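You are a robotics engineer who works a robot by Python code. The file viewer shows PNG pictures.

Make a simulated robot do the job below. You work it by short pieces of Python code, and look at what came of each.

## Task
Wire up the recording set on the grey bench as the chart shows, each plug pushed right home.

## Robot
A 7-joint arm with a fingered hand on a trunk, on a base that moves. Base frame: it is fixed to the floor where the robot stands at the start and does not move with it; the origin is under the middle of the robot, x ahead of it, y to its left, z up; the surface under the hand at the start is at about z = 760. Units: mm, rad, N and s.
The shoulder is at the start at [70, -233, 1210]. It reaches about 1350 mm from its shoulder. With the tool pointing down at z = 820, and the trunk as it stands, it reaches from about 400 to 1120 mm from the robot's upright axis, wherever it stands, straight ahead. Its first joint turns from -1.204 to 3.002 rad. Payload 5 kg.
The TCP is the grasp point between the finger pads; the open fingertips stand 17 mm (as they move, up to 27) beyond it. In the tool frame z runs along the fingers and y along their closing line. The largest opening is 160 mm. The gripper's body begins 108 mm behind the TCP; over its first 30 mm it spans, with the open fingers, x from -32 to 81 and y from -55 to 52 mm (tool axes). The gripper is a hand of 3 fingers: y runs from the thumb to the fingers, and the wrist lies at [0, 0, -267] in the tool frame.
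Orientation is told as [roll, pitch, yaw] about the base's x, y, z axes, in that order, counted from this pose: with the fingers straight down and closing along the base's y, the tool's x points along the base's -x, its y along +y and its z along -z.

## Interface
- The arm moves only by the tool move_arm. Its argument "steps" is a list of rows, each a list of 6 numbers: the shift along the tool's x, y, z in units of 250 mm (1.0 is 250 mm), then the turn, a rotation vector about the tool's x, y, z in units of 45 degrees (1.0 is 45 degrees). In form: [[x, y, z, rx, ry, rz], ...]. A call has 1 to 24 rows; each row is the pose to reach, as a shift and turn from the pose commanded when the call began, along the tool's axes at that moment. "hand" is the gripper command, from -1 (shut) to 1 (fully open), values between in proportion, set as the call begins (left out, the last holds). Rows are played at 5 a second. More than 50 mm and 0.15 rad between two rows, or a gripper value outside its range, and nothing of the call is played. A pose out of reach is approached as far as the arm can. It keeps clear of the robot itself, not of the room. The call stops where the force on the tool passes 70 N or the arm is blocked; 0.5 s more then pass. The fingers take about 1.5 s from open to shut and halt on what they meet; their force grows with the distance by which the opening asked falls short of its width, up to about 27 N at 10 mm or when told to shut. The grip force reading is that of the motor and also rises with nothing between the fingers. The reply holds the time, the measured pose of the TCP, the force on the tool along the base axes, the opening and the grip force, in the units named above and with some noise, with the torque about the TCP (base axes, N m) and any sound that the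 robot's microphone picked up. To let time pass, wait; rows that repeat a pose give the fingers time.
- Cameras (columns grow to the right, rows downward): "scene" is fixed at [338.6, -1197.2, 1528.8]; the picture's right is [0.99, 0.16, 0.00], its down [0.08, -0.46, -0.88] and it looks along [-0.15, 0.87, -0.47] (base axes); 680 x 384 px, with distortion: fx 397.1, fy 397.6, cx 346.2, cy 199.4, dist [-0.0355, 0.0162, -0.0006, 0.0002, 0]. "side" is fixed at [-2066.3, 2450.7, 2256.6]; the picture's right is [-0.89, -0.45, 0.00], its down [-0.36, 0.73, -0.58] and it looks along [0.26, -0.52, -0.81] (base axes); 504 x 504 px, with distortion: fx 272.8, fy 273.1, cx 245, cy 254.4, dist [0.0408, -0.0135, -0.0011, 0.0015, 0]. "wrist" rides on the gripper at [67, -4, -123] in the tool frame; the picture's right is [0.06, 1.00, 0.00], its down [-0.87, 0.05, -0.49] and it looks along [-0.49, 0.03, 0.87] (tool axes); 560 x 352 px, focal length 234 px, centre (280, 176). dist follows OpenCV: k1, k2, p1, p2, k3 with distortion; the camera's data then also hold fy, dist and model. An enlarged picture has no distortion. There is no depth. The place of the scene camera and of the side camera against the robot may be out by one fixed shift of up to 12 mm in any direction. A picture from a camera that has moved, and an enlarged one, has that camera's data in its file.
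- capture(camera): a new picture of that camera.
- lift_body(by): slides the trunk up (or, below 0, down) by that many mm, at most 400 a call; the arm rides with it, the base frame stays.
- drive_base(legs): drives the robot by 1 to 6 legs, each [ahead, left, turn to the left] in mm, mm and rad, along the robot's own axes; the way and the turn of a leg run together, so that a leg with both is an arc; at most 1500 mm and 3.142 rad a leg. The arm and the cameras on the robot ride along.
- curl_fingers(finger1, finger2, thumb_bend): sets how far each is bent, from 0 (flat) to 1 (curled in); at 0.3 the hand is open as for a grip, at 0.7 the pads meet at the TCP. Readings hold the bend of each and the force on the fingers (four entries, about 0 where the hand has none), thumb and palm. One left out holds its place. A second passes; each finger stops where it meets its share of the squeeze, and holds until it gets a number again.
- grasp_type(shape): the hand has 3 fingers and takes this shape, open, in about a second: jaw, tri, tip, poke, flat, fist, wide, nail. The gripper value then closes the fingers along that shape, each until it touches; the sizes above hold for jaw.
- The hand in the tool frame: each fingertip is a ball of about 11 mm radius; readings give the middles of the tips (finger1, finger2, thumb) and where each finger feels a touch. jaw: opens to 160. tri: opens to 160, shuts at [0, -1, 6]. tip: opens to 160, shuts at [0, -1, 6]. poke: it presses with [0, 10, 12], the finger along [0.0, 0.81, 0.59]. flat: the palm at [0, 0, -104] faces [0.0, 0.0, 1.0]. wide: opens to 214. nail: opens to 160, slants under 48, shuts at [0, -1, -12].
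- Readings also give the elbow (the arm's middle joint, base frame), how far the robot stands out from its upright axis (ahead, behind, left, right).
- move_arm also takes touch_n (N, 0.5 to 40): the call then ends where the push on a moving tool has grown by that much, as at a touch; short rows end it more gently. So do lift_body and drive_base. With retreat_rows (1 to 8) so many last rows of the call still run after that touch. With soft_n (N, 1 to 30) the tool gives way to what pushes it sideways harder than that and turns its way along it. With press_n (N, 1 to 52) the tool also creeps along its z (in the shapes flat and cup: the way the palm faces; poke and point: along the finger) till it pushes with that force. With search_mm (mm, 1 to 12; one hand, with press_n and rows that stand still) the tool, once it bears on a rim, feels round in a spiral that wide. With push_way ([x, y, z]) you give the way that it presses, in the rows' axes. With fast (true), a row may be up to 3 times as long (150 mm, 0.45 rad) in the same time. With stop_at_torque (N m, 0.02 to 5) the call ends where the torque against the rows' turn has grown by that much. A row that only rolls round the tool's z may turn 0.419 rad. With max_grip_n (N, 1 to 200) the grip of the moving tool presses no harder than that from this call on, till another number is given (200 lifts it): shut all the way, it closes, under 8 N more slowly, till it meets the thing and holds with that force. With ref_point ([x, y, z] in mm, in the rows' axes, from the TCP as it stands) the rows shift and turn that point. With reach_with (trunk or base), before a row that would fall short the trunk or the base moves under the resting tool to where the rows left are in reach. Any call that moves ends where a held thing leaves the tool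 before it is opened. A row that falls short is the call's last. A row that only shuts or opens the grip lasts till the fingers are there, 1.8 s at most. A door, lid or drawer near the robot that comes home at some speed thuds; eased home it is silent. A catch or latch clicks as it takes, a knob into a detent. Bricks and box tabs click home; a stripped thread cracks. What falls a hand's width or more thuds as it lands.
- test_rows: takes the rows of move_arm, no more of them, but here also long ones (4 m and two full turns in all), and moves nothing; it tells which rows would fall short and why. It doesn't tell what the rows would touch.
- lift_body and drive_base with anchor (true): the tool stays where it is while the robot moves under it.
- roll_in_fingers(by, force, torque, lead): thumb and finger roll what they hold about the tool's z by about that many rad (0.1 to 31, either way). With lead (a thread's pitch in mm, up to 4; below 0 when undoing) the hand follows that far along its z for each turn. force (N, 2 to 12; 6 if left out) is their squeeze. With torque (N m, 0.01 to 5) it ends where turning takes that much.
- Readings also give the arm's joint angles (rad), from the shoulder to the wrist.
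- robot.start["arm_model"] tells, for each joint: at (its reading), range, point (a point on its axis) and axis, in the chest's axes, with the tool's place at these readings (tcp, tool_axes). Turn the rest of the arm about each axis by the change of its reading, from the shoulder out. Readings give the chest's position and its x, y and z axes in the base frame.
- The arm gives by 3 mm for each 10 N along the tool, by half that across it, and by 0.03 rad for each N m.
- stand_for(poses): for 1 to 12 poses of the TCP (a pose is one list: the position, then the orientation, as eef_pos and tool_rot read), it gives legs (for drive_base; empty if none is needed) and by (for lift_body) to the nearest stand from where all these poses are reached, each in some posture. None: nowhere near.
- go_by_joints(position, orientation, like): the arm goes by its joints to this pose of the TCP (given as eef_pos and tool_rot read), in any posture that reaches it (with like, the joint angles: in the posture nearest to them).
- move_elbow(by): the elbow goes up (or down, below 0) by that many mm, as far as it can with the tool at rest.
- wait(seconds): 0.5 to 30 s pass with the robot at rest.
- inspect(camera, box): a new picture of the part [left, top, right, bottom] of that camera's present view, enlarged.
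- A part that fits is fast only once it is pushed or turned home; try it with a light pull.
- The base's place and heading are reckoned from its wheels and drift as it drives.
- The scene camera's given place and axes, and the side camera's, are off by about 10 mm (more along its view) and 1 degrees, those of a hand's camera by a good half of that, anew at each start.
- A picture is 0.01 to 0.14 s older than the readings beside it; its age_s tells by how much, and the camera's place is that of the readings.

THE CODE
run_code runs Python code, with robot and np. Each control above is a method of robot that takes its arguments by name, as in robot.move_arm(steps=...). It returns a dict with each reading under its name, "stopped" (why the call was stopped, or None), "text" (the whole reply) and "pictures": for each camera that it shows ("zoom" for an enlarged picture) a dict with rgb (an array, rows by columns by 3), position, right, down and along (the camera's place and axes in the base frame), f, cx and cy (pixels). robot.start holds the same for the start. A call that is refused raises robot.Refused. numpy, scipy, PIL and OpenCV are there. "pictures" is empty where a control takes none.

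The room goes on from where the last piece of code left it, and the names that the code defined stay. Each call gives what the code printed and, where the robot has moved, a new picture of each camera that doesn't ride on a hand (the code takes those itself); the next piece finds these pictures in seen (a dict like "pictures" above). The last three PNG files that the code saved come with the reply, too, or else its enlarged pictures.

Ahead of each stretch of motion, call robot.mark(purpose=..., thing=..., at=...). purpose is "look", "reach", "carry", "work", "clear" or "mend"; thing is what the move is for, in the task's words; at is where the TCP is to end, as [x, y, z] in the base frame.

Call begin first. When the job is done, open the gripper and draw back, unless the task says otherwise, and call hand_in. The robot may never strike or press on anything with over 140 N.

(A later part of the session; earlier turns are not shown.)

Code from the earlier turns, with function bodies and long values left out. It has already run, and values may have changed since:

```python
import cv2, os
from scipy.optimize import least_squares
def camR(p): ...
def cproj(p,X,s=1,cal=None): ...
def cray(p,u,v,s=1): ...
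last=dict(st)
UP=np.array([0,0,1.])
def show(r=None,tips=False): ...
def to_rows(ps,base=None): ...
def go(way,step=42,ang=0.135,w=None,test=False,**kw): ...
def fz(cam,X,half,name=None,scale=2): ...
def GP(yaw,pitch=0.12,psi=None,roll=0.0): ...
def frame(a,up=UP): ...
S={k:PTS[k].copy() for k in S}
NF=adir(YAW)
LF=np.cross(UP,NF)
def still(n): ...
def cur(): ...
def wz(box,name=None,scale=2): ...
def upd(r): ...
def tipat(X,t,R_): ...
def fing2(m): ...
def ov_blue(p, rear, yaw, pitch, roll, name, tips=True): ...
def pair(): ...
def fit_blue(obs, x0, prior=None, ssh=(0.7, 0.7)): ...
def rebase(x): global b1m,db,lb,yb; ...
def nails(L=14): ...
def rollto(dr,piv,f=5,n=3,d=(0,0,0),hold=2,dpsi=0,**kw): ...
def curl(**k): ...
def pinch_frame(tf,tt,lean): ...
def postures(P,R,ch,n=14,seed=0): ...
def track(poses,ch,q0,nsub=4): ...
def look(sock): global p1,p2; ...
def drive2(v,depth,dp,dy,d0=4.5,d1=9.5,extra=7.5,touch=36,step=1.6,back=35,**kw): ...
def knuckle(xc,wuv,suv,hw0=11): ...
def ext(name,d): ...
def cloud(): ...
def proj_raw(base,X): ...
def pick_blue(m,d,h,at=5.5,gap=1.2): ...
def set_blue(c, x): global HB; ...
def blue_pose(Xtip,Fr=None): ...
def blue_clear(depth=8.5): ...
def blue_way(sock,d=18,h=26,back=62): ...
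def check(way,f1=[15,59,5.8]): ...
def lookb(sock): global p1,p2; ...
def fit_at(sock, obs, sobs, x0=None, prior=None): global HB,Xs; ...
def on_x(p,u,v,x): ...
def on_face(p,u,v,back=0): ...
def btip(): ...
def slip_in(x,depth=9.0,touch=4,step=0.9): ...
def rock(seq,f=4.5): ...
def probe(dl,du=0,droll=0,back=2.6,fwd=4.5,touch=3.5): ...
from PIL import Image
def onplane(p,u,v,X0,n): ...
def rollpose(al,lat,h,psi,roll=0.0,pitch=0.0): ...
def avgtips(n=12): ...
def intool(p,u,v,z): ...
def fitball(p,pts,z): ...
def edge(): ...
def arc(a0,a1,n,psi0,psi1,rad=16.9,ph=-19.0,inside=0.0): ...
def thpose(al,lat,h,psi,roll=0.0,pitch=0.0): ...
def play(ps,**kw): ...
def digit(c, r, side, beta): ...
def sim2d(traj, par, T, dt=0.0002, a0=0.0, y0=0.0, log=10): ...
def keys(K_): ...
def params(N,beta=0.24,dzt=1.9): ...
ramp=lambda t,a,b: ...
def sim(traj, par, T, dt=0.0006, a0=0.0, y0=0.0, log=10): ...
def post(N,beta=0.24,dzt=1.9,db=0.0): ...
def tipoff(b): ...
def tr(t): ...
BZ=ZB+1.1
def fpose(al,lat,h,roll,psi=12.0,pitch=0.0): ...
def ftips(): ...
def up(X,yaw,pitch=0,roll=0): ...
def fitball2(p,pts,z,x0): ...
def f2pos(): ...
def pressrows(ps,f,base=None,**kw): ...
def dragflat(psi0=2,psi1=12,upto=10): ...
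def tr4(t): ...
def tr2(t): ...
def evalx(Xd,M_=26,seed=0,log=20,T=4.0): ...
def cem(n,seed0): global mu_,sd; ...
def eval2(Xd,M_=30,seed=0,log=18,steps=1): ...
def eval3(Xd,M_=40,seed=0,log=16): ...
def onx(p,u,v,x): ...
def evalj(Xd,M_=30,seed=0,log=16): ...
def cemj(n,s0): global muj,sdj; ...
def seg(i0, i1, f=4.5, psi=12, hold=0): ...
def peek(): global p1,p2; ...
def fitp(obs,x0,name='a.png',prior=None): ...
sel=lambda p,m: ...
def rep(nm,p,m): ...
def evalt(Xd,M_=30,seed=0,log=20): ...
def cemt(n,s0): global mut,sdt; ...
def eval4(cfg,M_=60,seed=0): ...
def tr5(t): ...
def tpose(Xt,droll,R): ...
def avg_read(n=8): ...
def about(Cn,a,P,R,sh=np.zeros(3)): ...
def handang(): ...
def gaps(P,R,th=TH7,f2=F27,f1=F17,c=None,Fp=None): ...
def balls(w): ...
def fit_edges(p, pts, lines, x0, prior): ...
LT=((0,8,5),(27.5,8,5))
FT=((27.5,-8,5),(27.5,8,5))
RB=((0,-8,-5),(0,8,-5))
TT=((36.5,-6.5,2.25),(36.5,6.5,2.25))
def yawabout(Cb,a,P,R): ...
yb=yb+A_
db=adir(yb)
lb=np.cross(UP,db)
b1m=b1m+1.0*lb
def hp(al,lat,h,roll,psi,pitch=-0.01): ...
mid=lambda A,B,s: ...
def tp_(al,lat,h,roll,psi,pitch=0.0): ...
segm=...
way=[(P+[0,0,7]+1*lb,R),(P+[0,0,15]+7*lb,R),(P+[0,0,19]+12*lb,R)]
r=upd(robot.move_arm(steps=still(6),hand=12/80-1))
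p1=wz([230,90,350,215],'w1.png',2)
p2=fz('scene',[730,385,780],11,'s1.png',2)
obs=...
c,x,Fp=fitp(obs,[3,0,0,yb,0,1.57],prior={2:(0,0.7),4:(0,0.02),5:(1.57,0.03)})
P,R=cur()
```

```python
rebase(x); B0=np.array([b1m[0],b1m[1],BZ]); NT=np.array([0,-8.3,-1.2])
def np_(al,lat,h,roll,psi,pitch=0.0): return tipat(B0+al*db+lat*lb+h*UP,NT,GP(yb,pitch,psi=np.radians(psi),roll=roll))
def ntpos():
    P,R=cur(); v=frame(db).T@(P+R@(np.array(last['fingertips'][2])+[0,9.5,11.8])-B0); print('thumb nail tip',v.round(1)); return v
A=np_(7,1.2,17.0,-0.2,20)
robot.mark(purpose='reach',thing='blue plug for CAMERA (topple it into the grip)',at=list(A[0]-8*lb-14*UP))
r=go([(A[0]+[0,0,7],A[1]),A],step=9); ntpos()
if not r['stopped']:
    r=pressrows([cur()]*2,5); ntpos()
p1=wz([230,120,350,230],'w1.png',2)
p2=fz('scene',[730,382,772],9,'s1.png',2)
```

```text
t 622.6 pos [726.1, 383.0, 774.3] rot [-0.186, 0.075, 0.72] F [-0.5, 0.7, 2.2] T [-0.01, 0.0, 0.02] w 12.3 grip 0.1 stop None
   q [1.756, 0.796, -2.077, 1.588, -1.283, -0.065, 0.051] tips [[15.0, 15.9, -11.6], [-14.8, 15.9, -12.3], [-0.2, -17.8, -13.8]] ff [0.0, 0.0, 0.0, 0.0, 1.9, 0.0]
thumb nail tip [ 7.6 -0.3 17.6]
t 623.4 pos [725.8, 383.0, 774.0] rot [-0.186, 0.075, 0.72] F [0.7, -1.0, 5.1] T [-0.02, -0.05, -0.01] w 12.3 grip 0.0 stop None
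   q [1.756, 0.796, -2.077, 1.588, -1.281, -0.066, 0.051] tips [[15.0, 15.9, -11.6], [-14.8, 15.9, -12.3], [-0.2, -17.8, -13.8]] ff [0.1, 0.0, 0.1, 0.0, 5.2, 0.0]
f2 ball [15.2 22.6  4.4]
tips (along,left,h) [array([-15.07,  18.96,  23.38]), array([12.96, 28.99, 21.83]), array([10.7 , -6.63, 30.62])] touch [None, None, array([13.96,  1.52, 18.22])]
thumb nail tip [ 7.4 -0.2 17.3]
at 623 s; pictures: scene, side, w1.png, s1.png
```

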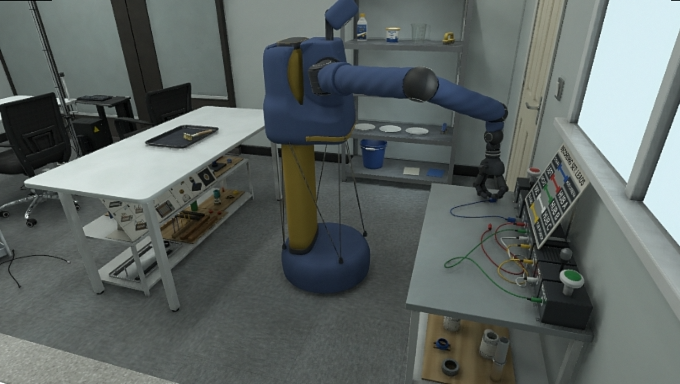

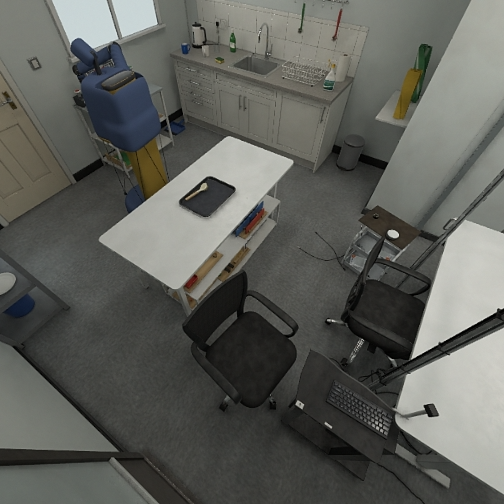

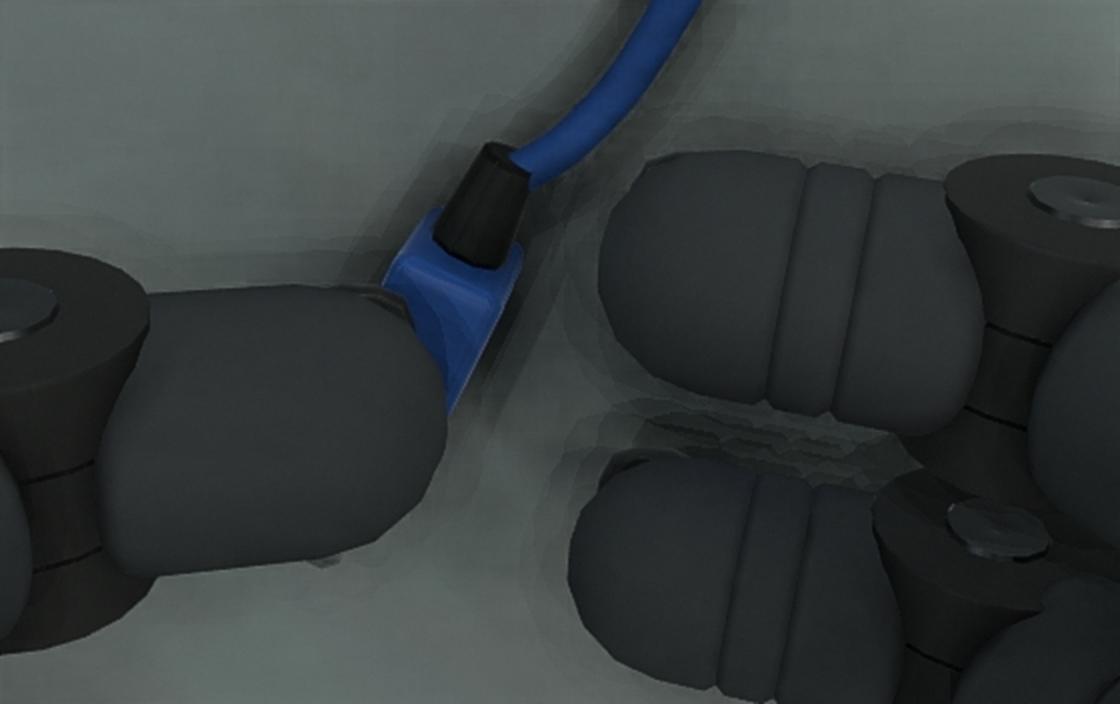

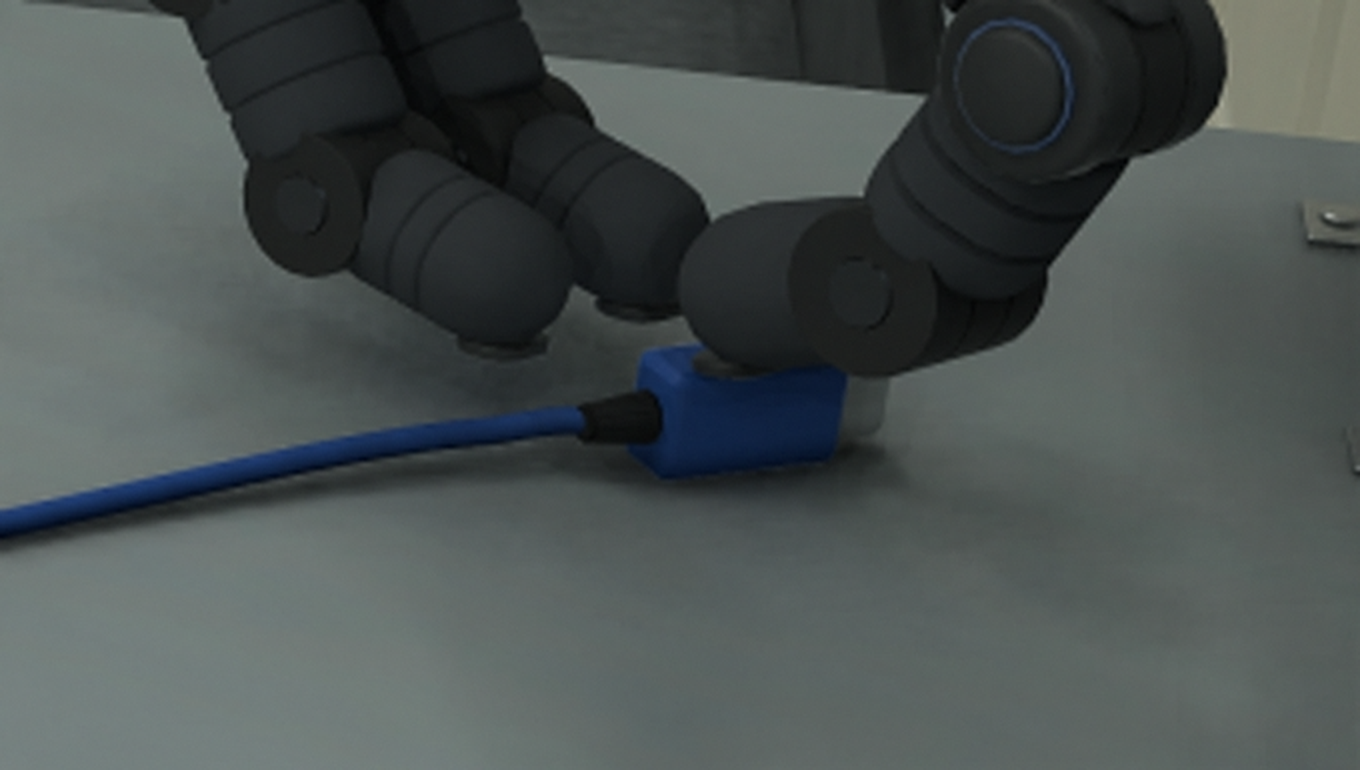

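```python
robot.mark(purpose='work',thing='blue plug for CAMERA (topple it into the grip)',at=list(A[0]-10*lb-14*UP))
P,R=cur()
ps=[(P-lb*y+UP*z,R) for y,z in zip([2.4,4.8,7.2,9.6,12],[0.4,0.6,0.5,0.0,-0.8])]
r=pressrows(ps,6); ntpos()
p1=wz([230,120,350,230],'w1.png',2)
p2=fz('scene',[730,378,772],9,'s1.png',2)
```

```text
t 624.9 pos [730.4, 370.6, 771.2] rot [-0.186, 0.072, 0.719] F [0.2, -0.7, -0.6] T [-0.06, 0.0, -0.01] w 11.5 grip 0.0 stop None
   q [1.752, 0.803, -2.077, 1.567, -1.274, -0.063, 0.026] tips [[15.0, 15.9, -11.6], [-14.8, 15.9, -12.3], [-0.1, -21.1, -10.9]] ff [0.0, 0.0, 0.0, 0.1, 0.1, 0.1]
f2 ball [15.  10.8  2.1]
tips (along,left,h) [array([-15.33,   7.13,  21.01]), array([12.71, 17.12, 19.53]), array([ 11.4 , -22.15,  26.06])] touch []
thumb nail tip [  8.1 -15.7  12.7]
at 625 s; pictures: scene, side, w1.png, s1.png
```

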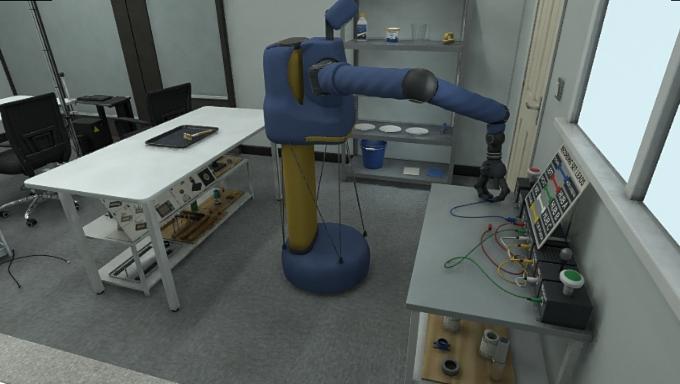

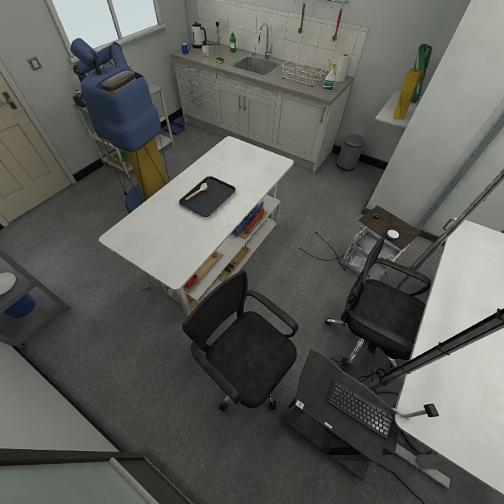

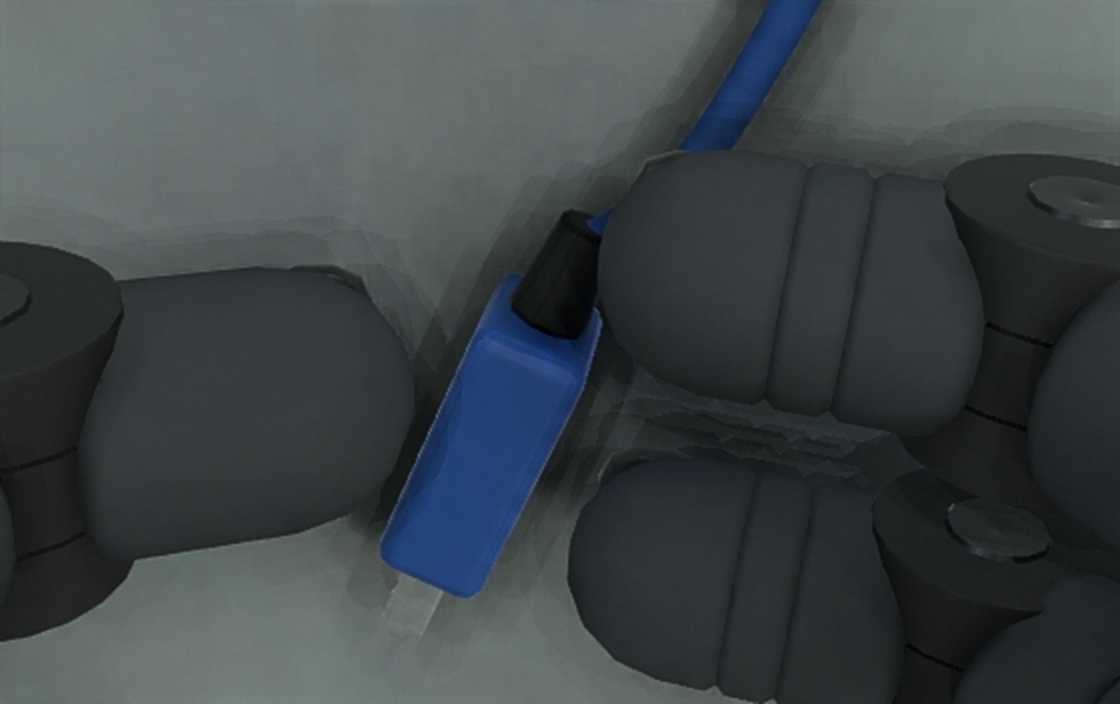

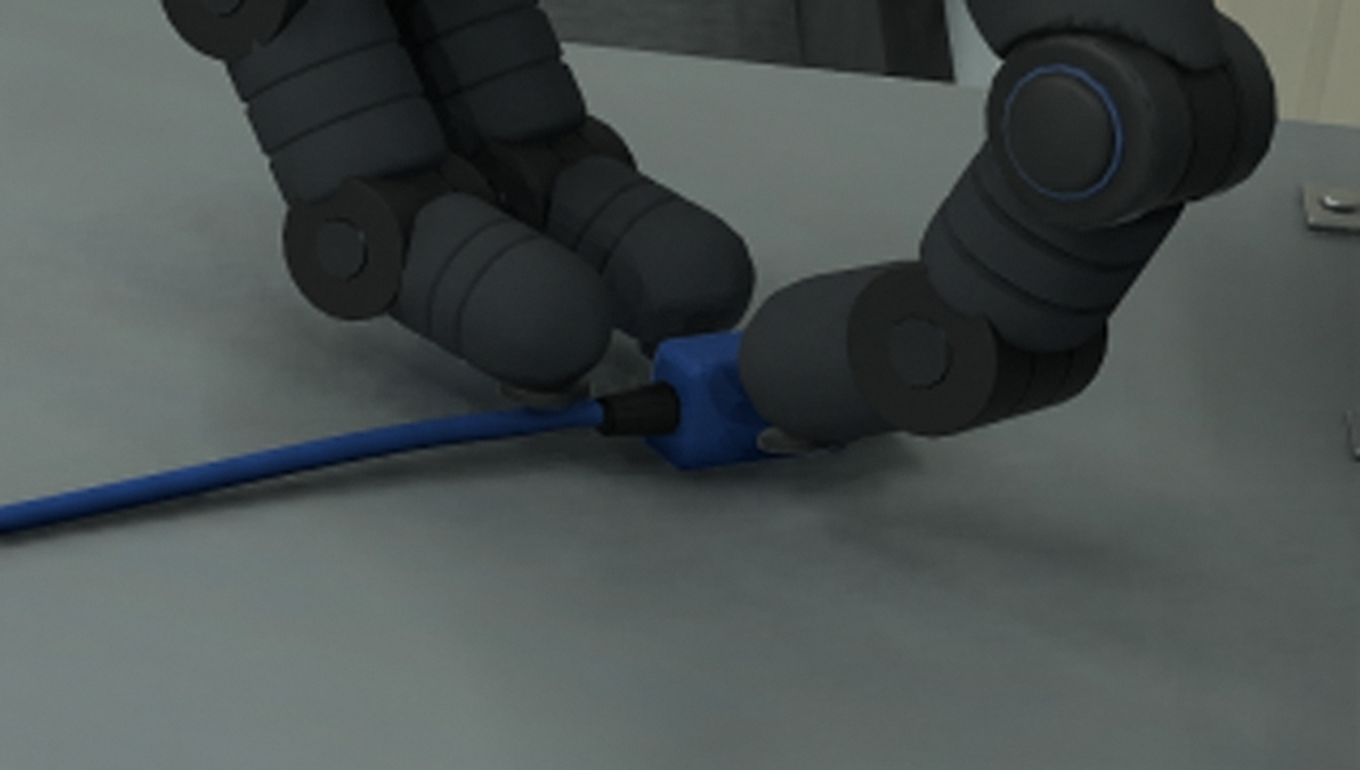

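```python
P,R=cur(); robot.mark(purpose='mend',thing='blue plug for CAMERA (back to the jaw shape)',at=list(P+[0,0,42]))
way=[(P+[0,0,20],R),(P+[0,0,44]+12*lb,GP(yb,0,psi=np.radians(20),roll=-0.1))]
r=go(way,step=15)
if r['stopped']: r=go(way[-1:],step=15)
r=upd(robot.grasp_type(shape='jaw')); print(r['shape'],r['fingertips'])
p1=wz([230,70,350,180],'w1.png',2)
p2=fz('scene',[733,382,770],9,'s1.png',2)
```

```text
t 626.2 pos [724.8, 382.9, 816.0] rot [-0.098, 0.034, 0.73] F [-0.4, -0.4, 0.3] T [-0.01, 0.02, -0.02] w 12.3 grip 0.1 stop None
   q [1.789, 0.838, -2.026, 1.576, -1.311, 0.042, -0.012] tips [[15.0, 15.9, -11.6], [-14.8, 15.9, -12.3], [0.3, -18.4, -13.4]] ff [0.1, 0.0, 0.0, 0.0, 0.0, 0.0]
jaw [[15.1, 87.4, 6.3], [-14.5, 87.2, 6.8], [-0.1, -89.7, 5.6]]
at 627 s; pictures: scene, side, w1.png, s1.png
```

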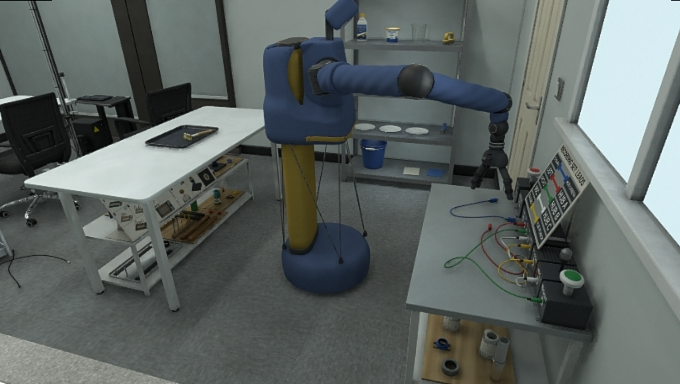

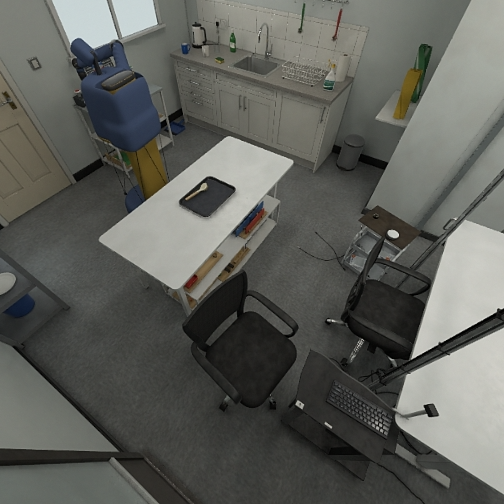

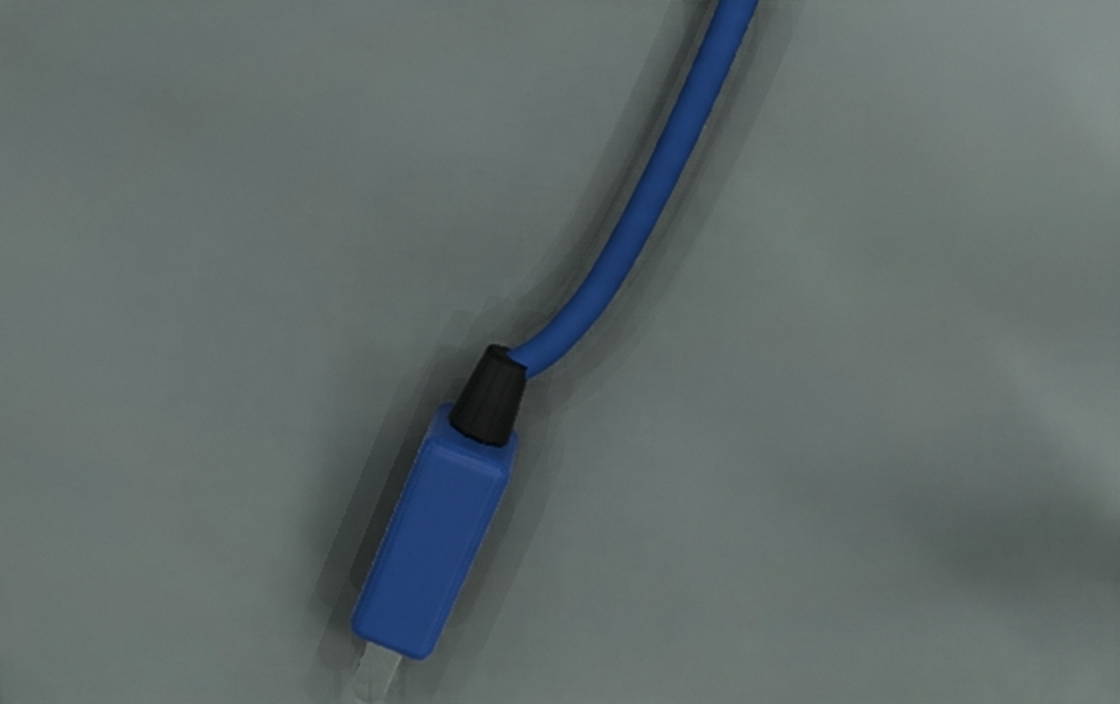

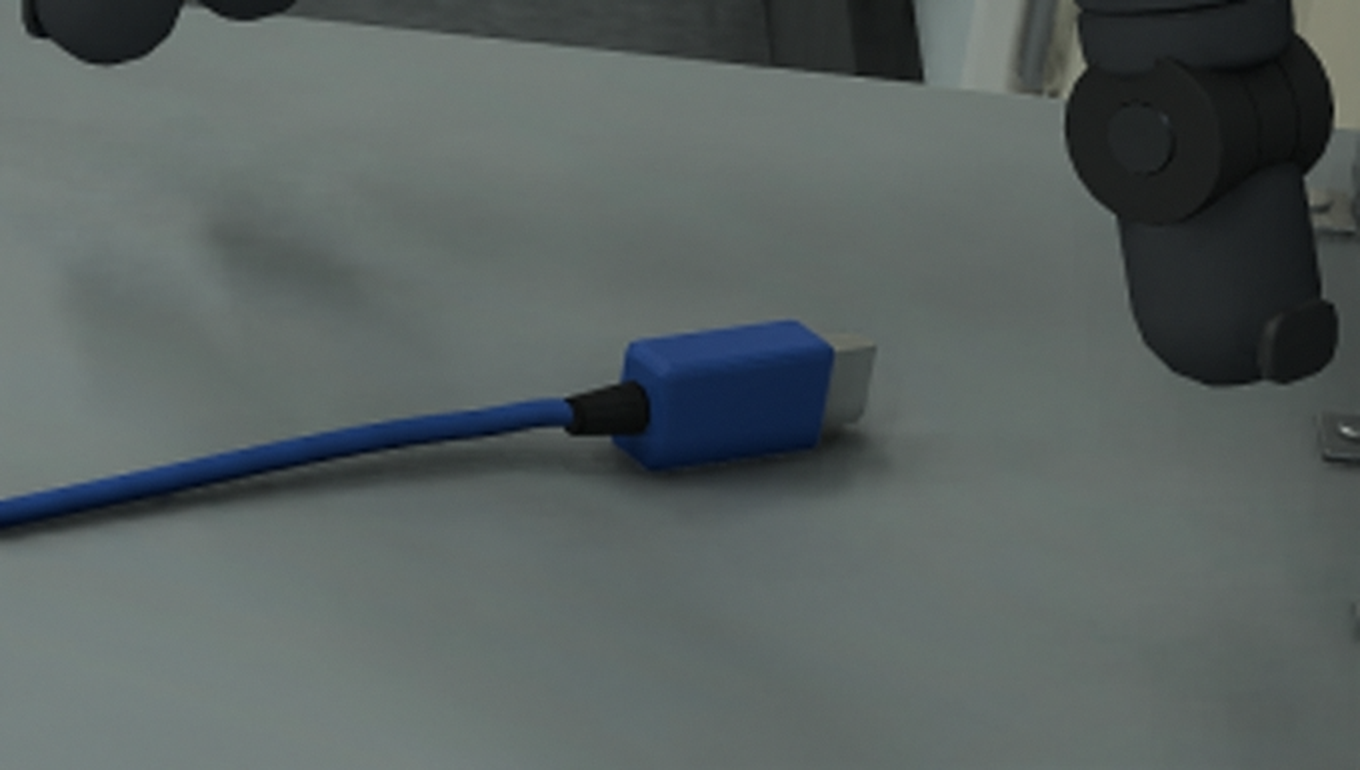

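```python
obs=[(p2,651,472,(0,-8,5)),(p2,818,447,(27.5,-8,5)),(p2,836,349,(27.5,8,5)),(p2,795,318,(27.5,8,-5)),(p2,627,342,(0,8,-5)),(p2,568,417,(-9.7,0,0)),(p2,877,346,(36.5,6.5,1.5)),
     (p1,511,474,(0,8,-5)),(p1,441,401,(0,-8,5)),(p1,347,635,(27.5,8,5)),(p1,427,664,(27.5,8,-5)),(p1,511,358,(-9.7,0,0))]
c,x,Fp=fitp(obs,[3,0,0,yb,0,1.57],prior={2:(0,0.7),4:(0,0.02),5:(1.57,0.03)})
rebase(x); B0=np.array([b1m[0],b1m[1],BZ])
wf=wz(None,'w1.png',2)
sc=fz('scene',[848,470,840],16,'s1.png',2)
```

```text
rear [ 0.   -3.06 -0.05] yaw,pitch,roll [23.17  0.07 89.16] shift [-1.17  0.8 ] res [-1.57  0.67  0.17  1.24  0.36 -0.03  0.15  0.24 -1.26 -0.17  1.48 -0.32  0.06 -1.65 -0.29 -0.19  0.86 -0.69  0.51  0.06 -0.69  0.36 -0.95  0.85 -0.23  0.16
  0.66  0.01 -0.08  0.06 -0.46]
(0, 8, 5) [ 0.1 -7.9 15.9] (0, -8, 5) [ 0.1 -8.2 -0.1] (0, -8, -5) [-0.1  1.8 -0.2] (27.5, -8, -5) [27.4  2.5 -0.3] (27.5, 8, -5) [27.4  2.7 15.7] 
in the plug frame: f2 [ 14.6  40.  -26. ] thumb [ 8.9 43.5  4.3]
at 627 s; pictures: a.png, w1.png, s1.png
```

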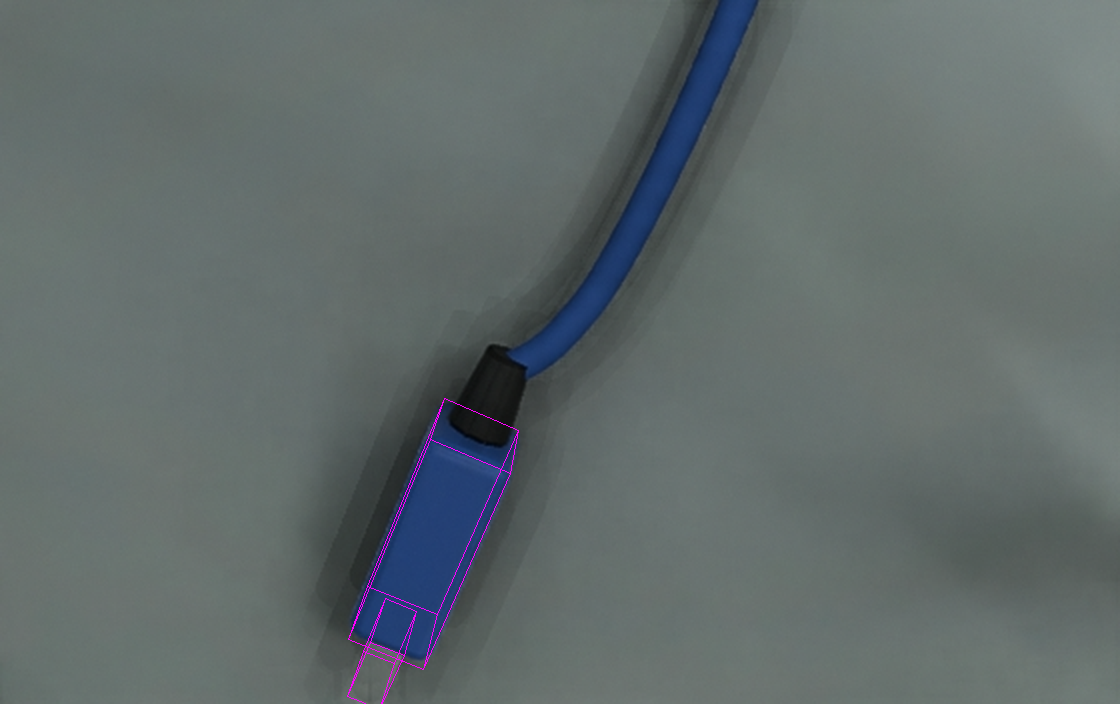

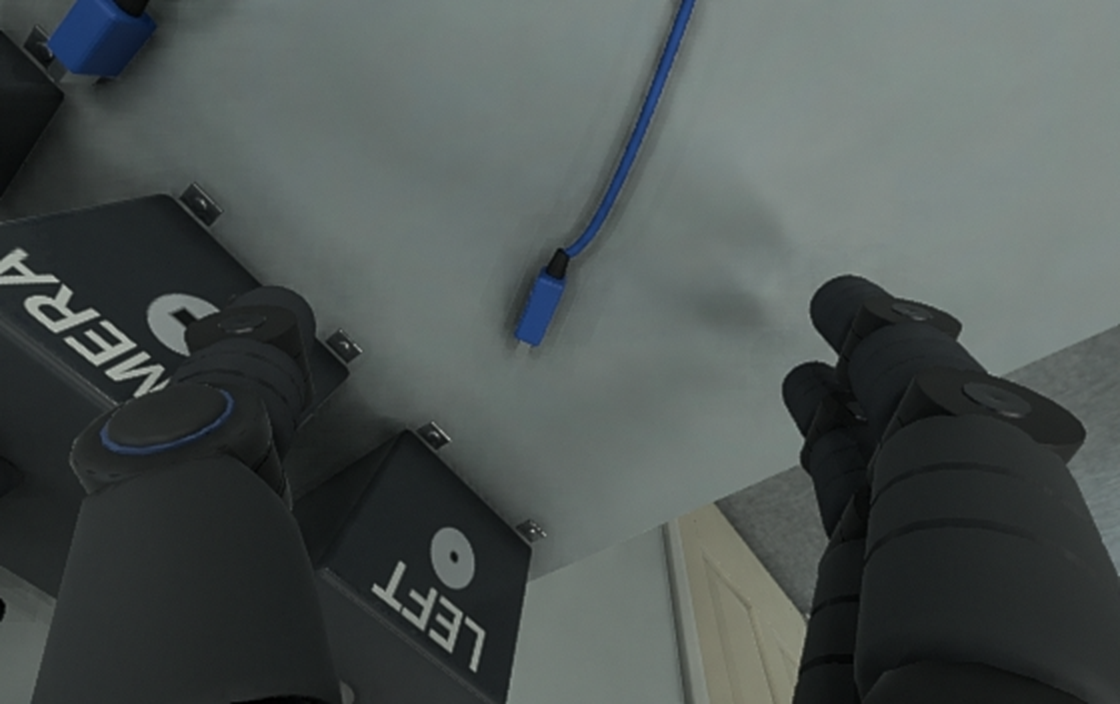

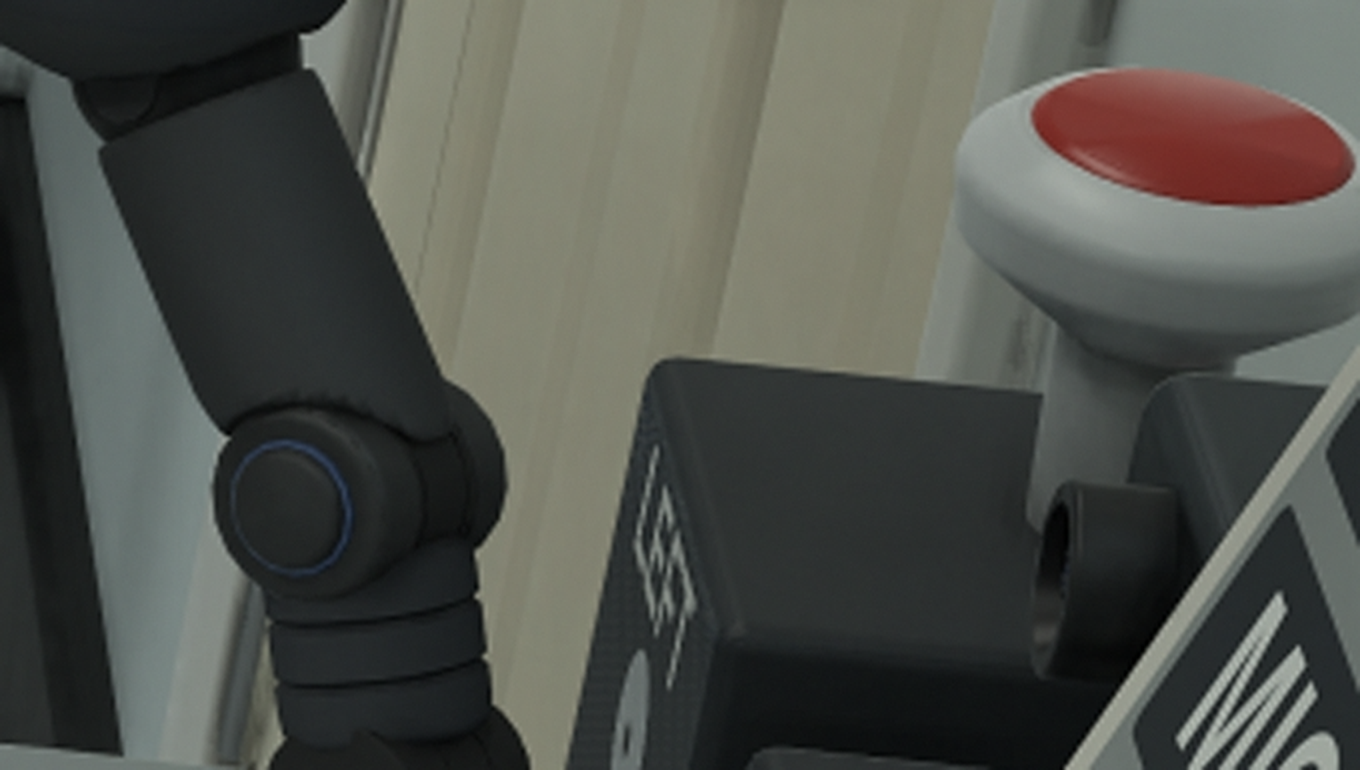

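```python
shs=np.array([-1.3,0.9,0])
def boxfit(edges,x0,rr=3.5):
    # edges: (pic,u,v,kind,sil): the point lies on that edge's silhouette (sil) or on its highlight
    def axes(x):
        C=np.array(x[:3]); W=x[3]; o=C+rr*(NF-LF-UP); o2=C+rr*(NF-UP)-(W-rr)*LF
        return {'top_front':(o,LF),'top_left':(o,NF),'vert_left':(o,UP),'top_right':(o2,NF),'vert_right':(o2,UP)}
    def f(x):
        A=axes(x); r=[]
        for p,u,v,k,sil in edges:
            o,d=cray(p,u,v,2); a,e=A[k]
            if p['cam']=='scene': a=a+camR(p)@shs
            n=np.cross(d,e); n/=np.linalg.norm(n); s=(o-a)@n
            out={'top_front':UP-NF,'top_left':UP+LF,'vert_left':LF-NF,'top_right':UP-LF,'vert_right':-LF-NF}[k]/np.sqrt(2)
            r.append(s-(rr*np.sign(out@n) if sil else rr*(out@n)))
        return np.array(r)
    s=least_squares(f,x0); print('corner',s.x.round(1),'res',s.fun.round(1)); return s.x
E=[(sc,800,370,'top_left',1),(sc,1000,389,'top_left',1),(sc,628,480,'vert_left',1),(sc,585,690,'vert_left',1),(sc,690,500,'top_front',0),(sc,900,646,'top_right',0),
   (wf,527,590,'vert_left',1),(wf,511,690,'vert_left',1),(wf,400,632,'top_front',0),(wf,480,694,'top_front',0),(wf,365,498,'vert_right',0)]
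bx=boxfit(E,[845,483,845,90]); CORN=bx[:3].copy(); print('rel. LEFT socket',frame(NF).T@(CORN-S['LEFT']))
```

```text
corner [848.  489.3 842.2 100.4] res [ 0.6  0.5  0.2  0.4 -0.7 -0.6 -0.2 -0.5  0.4  0.5  0.2]
rel. LEFT socket [ 2.09 51.86 40.12]
at 627 s; pictures: none, as the robot has not moved
```

```python
THm=np.array([0,-16.2,6.0])
A=tp_(10,1.2,31.3,-0.16,22)
robot.mark(purpose='reach',thing='blue plug for CAMERA (topple it into the grip)',at=list(A[0]))
P,R=cur(); hi=(A[0]+[0,0,17],A[1])
ps=[mid((P,R),hi,s) for s in (0.15,0.3,0.45,0.6,0.75,0.9,1.0)]+[(A[0]+[0,0,h],A[1]) for h in (11,5,1.5,0)]
r=upd(robot.move_arm(steps=to_rows(ps),hand=10/80-1)); show(); ftips()
if not r['stopped']:
    r=pressrows([cur()]*2,5)
p1=wz([240,135,335,215],'w1.png',1)
p2=fz('scene',[733,380,772],9,'s1.png',1)
```

```text
t 630.4 pos [722.8, 390.1, 794.1] rot [-0.15, 0.063, 0.782] F [0.4, -0.2, -0.7] T [0.01, 0.03, 0.0] w 9.5 grip 0.2 stop None
   q [1.784, 0.812, -2.061, 1.602, -1.293, -0.019, -0.012] tips [[14.8, 15.5, 5.7], [-15.1, 14.8, 6.1], [0.6, -16.8, 5.1]] ff [0.0, 0.1, 0.0, 0.0, 0.0, 0.0]
tips (along,left,h) [array([-14.98,  25.61,  27.42]), array([13.02, 35.9 , 25.23]), array([10.25,  1.34, 31.89])] touch []
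t 631.1 pos [723.8, 390.8, 793.3] rot [-0.151, 0.063, 0.78] F [1.1, -1.7, 6.3] T [-0.07, -0.12, 0.02] w 9.4 grip 0.0 stop None
   q [1.782, 0.812, -2.061, 1.604, -1.292, -0.023, -0.012] tips [[14.8, 15.5, 5.7], [-15.1, 14.8, 6.1], [0.6, -16.8, 5.1]] ff [0.0, 0.0, 0.0, 0.0, 5.6, 0.0]
f2 ball [15.2 34.2 24.4]
tips (along,left,h) [array([-14.54,  25.69,  26.22]), array([13.46, 35.96, 24.05]), array([10.67,  1.42, 30.78])] touch [None, None, array([19.01,  0.02, 16.9 ])]
at 631 s; pictures: scene, side, w1.png, s1.png
```

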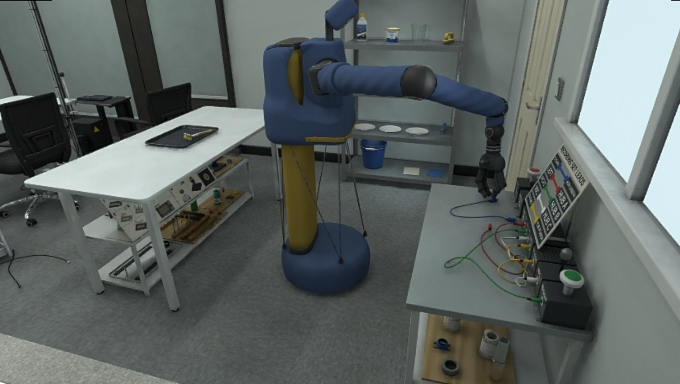

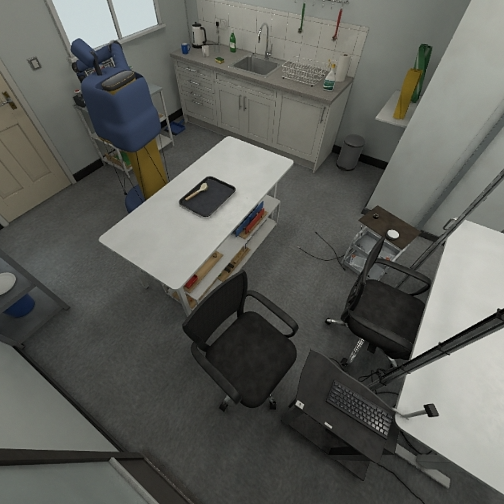

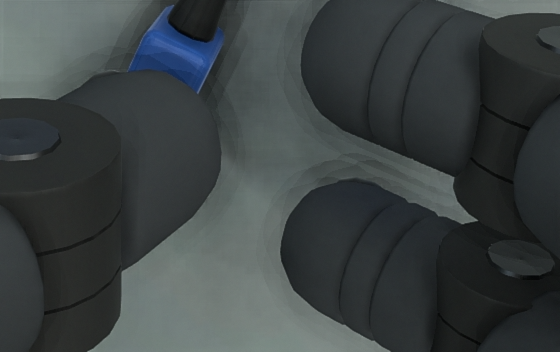

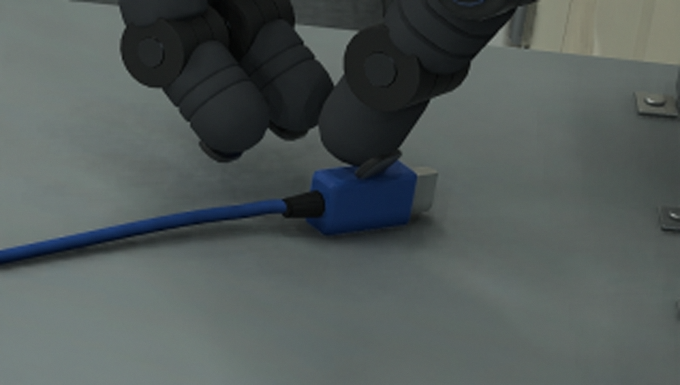

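```python
robot.mark(purpose='work',thing='blue plug for CAMERA (topple it into the grip)',at=list(A[0]-20*lb-14*UP))
r=segm(0,6,7)
p1=wz([240,135,335,215],'w1.png',2)
p2=fz('scene',[733,378,772],9,'s1.png',2)
```

```text
t 632.8 pos [729.9, 373.4, 786.7] rot [-0.15, 0.063, 0.78] F [0.7, -0.5, -0.3] T [-0.01, -0.02, 0.01] w 9.0 grip 0.1 stop None
   q [1.775, 0.817, -2.065, 1.569, -1.283, -0.017, -0.049] tips [[14.8, 15.5, 5.7], [-15.1, 14.8, 6.1], [0.6, -18.8, 5.6]] ff [0.0, 0.0, 0.1, 0.0, 0.3, 0.1]
f2 ball [14.9 16.6 18.5]
tips (along,left,h) [array([-14.86,   8.04,  20.3 ]), array([13.15, 18.3 , 18.09]), array([ 11.09, -18.17,  24.57])] touch []
at 633 s; pictures: scene, side, w1.png, s1.png
```

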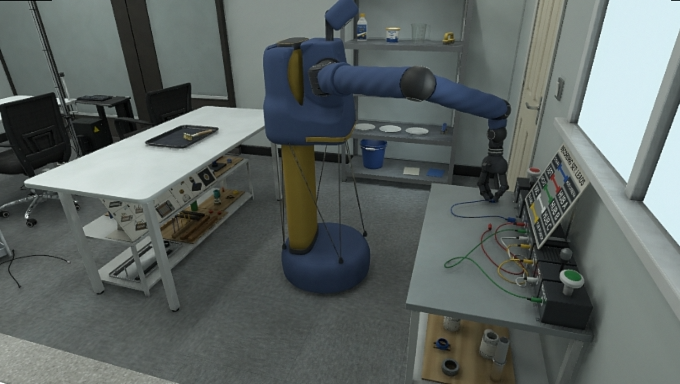

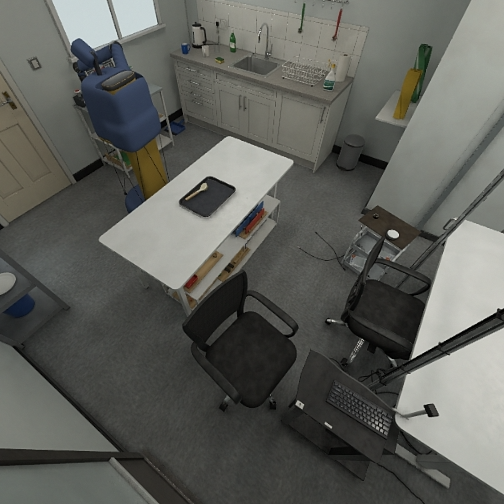

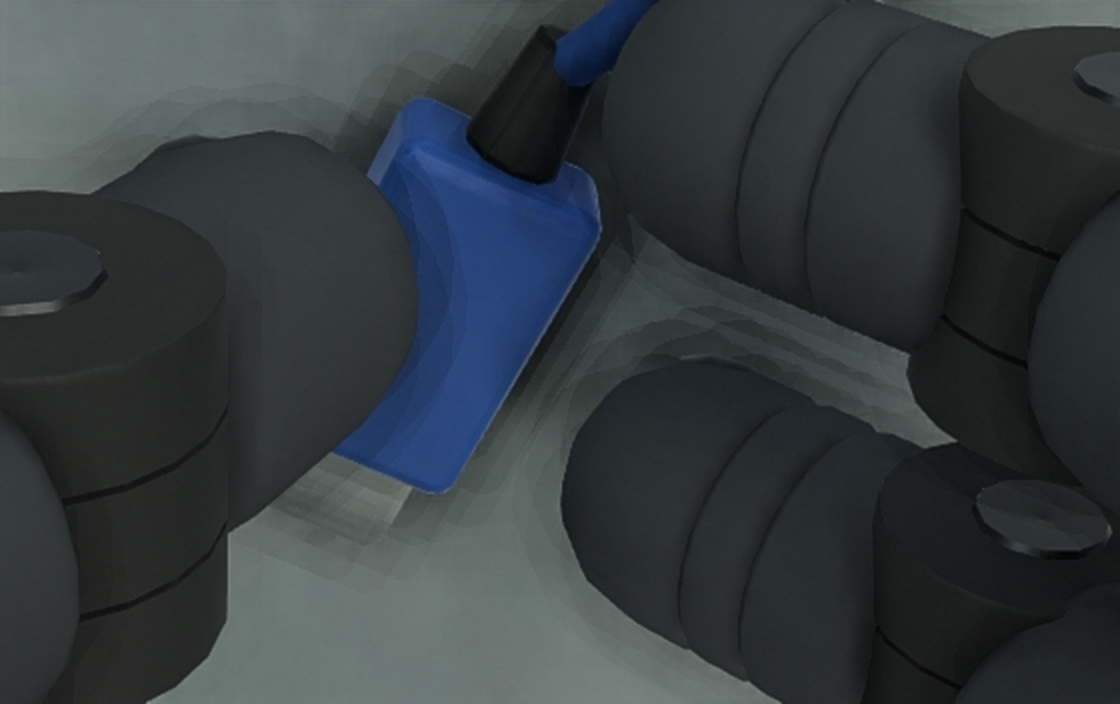

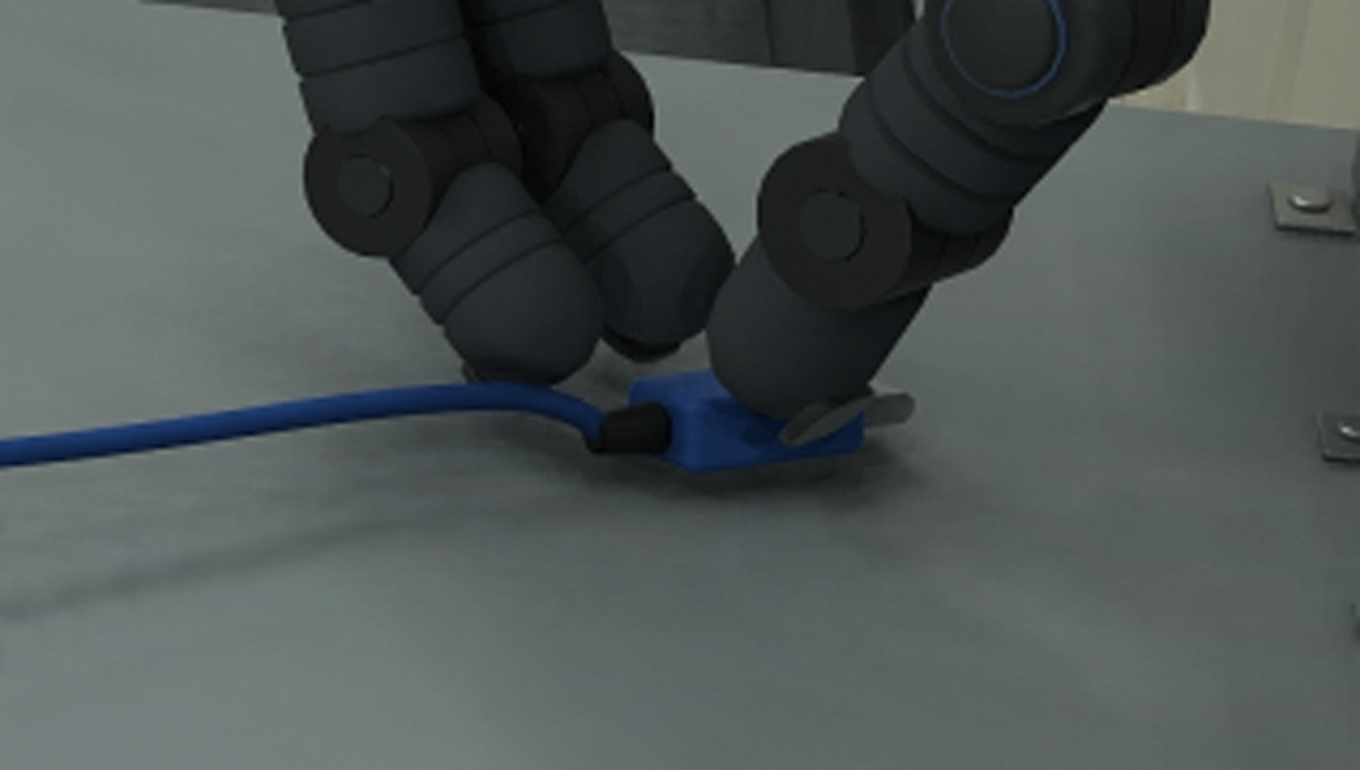

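```python
cpl,x,Fpl=fit_edges(p1,[(441,498,(27.5,8,5)),(606,234,(0,8,5)),(418,94,(0,-8,-5)),(585,166,(0,8,-5)),(383,546,(36.5,6.5,2.25)),(566,48,(-9.7,0,0))],
   [(340,455)+FT,(520,374)+LT,(450,108)+RB,(320,520)+TT,(385,145,(0,-8,-5),(27.5,-8,-5))],[0,-5,-1,yb,0,-0.25],{2:(-1.2,0.7),4:(0,.04)})
P,R=cur()
for nm,t in zip(('f1','f2','th'),last['fingertips']): print(nm,(Fpl.T@(P+R@np.array(t)-cpl)).round(1))
for q in [(8,8,5),(8,-8,5),(8,-8,-5),(8,8,-5)]: print(q,(frame(db).T@(cpl+Fpl@np.array(q,float)-B0)).round(1))
ov_blue(p2,cpl+camR(p2)@shs,x[3],x[4],x[5],'b.png',tips=False)
```

```text
rear [ 1.  -5.4 -1.5] yaw,pitch,roll [ 21.3   2.2 -14.1] res [ 0.7 -0.6  0.  -0.7 -1.2 -0.8  1.5  0.3 -0.4  0.2  0.3  1.2 -0.3 -0.2  0.3 -0.9 -0.5 -0.4  0.9]
f1 [-16.8   9.3  16. ]
f2 [10.9 20.4 17.6]
th [  9.8 -16.6  14.9]
(8, 8, 5) [9.4 3.3 9. ]
(8, -8, 5) [  9.  -12.2  12.9]
(8, -8, -5) [  8.6 -14.6   3.2]
(8, 8, -5) [ 9.   0.9 -0.7]
at 633 s; pictures: a.png, b.png
```

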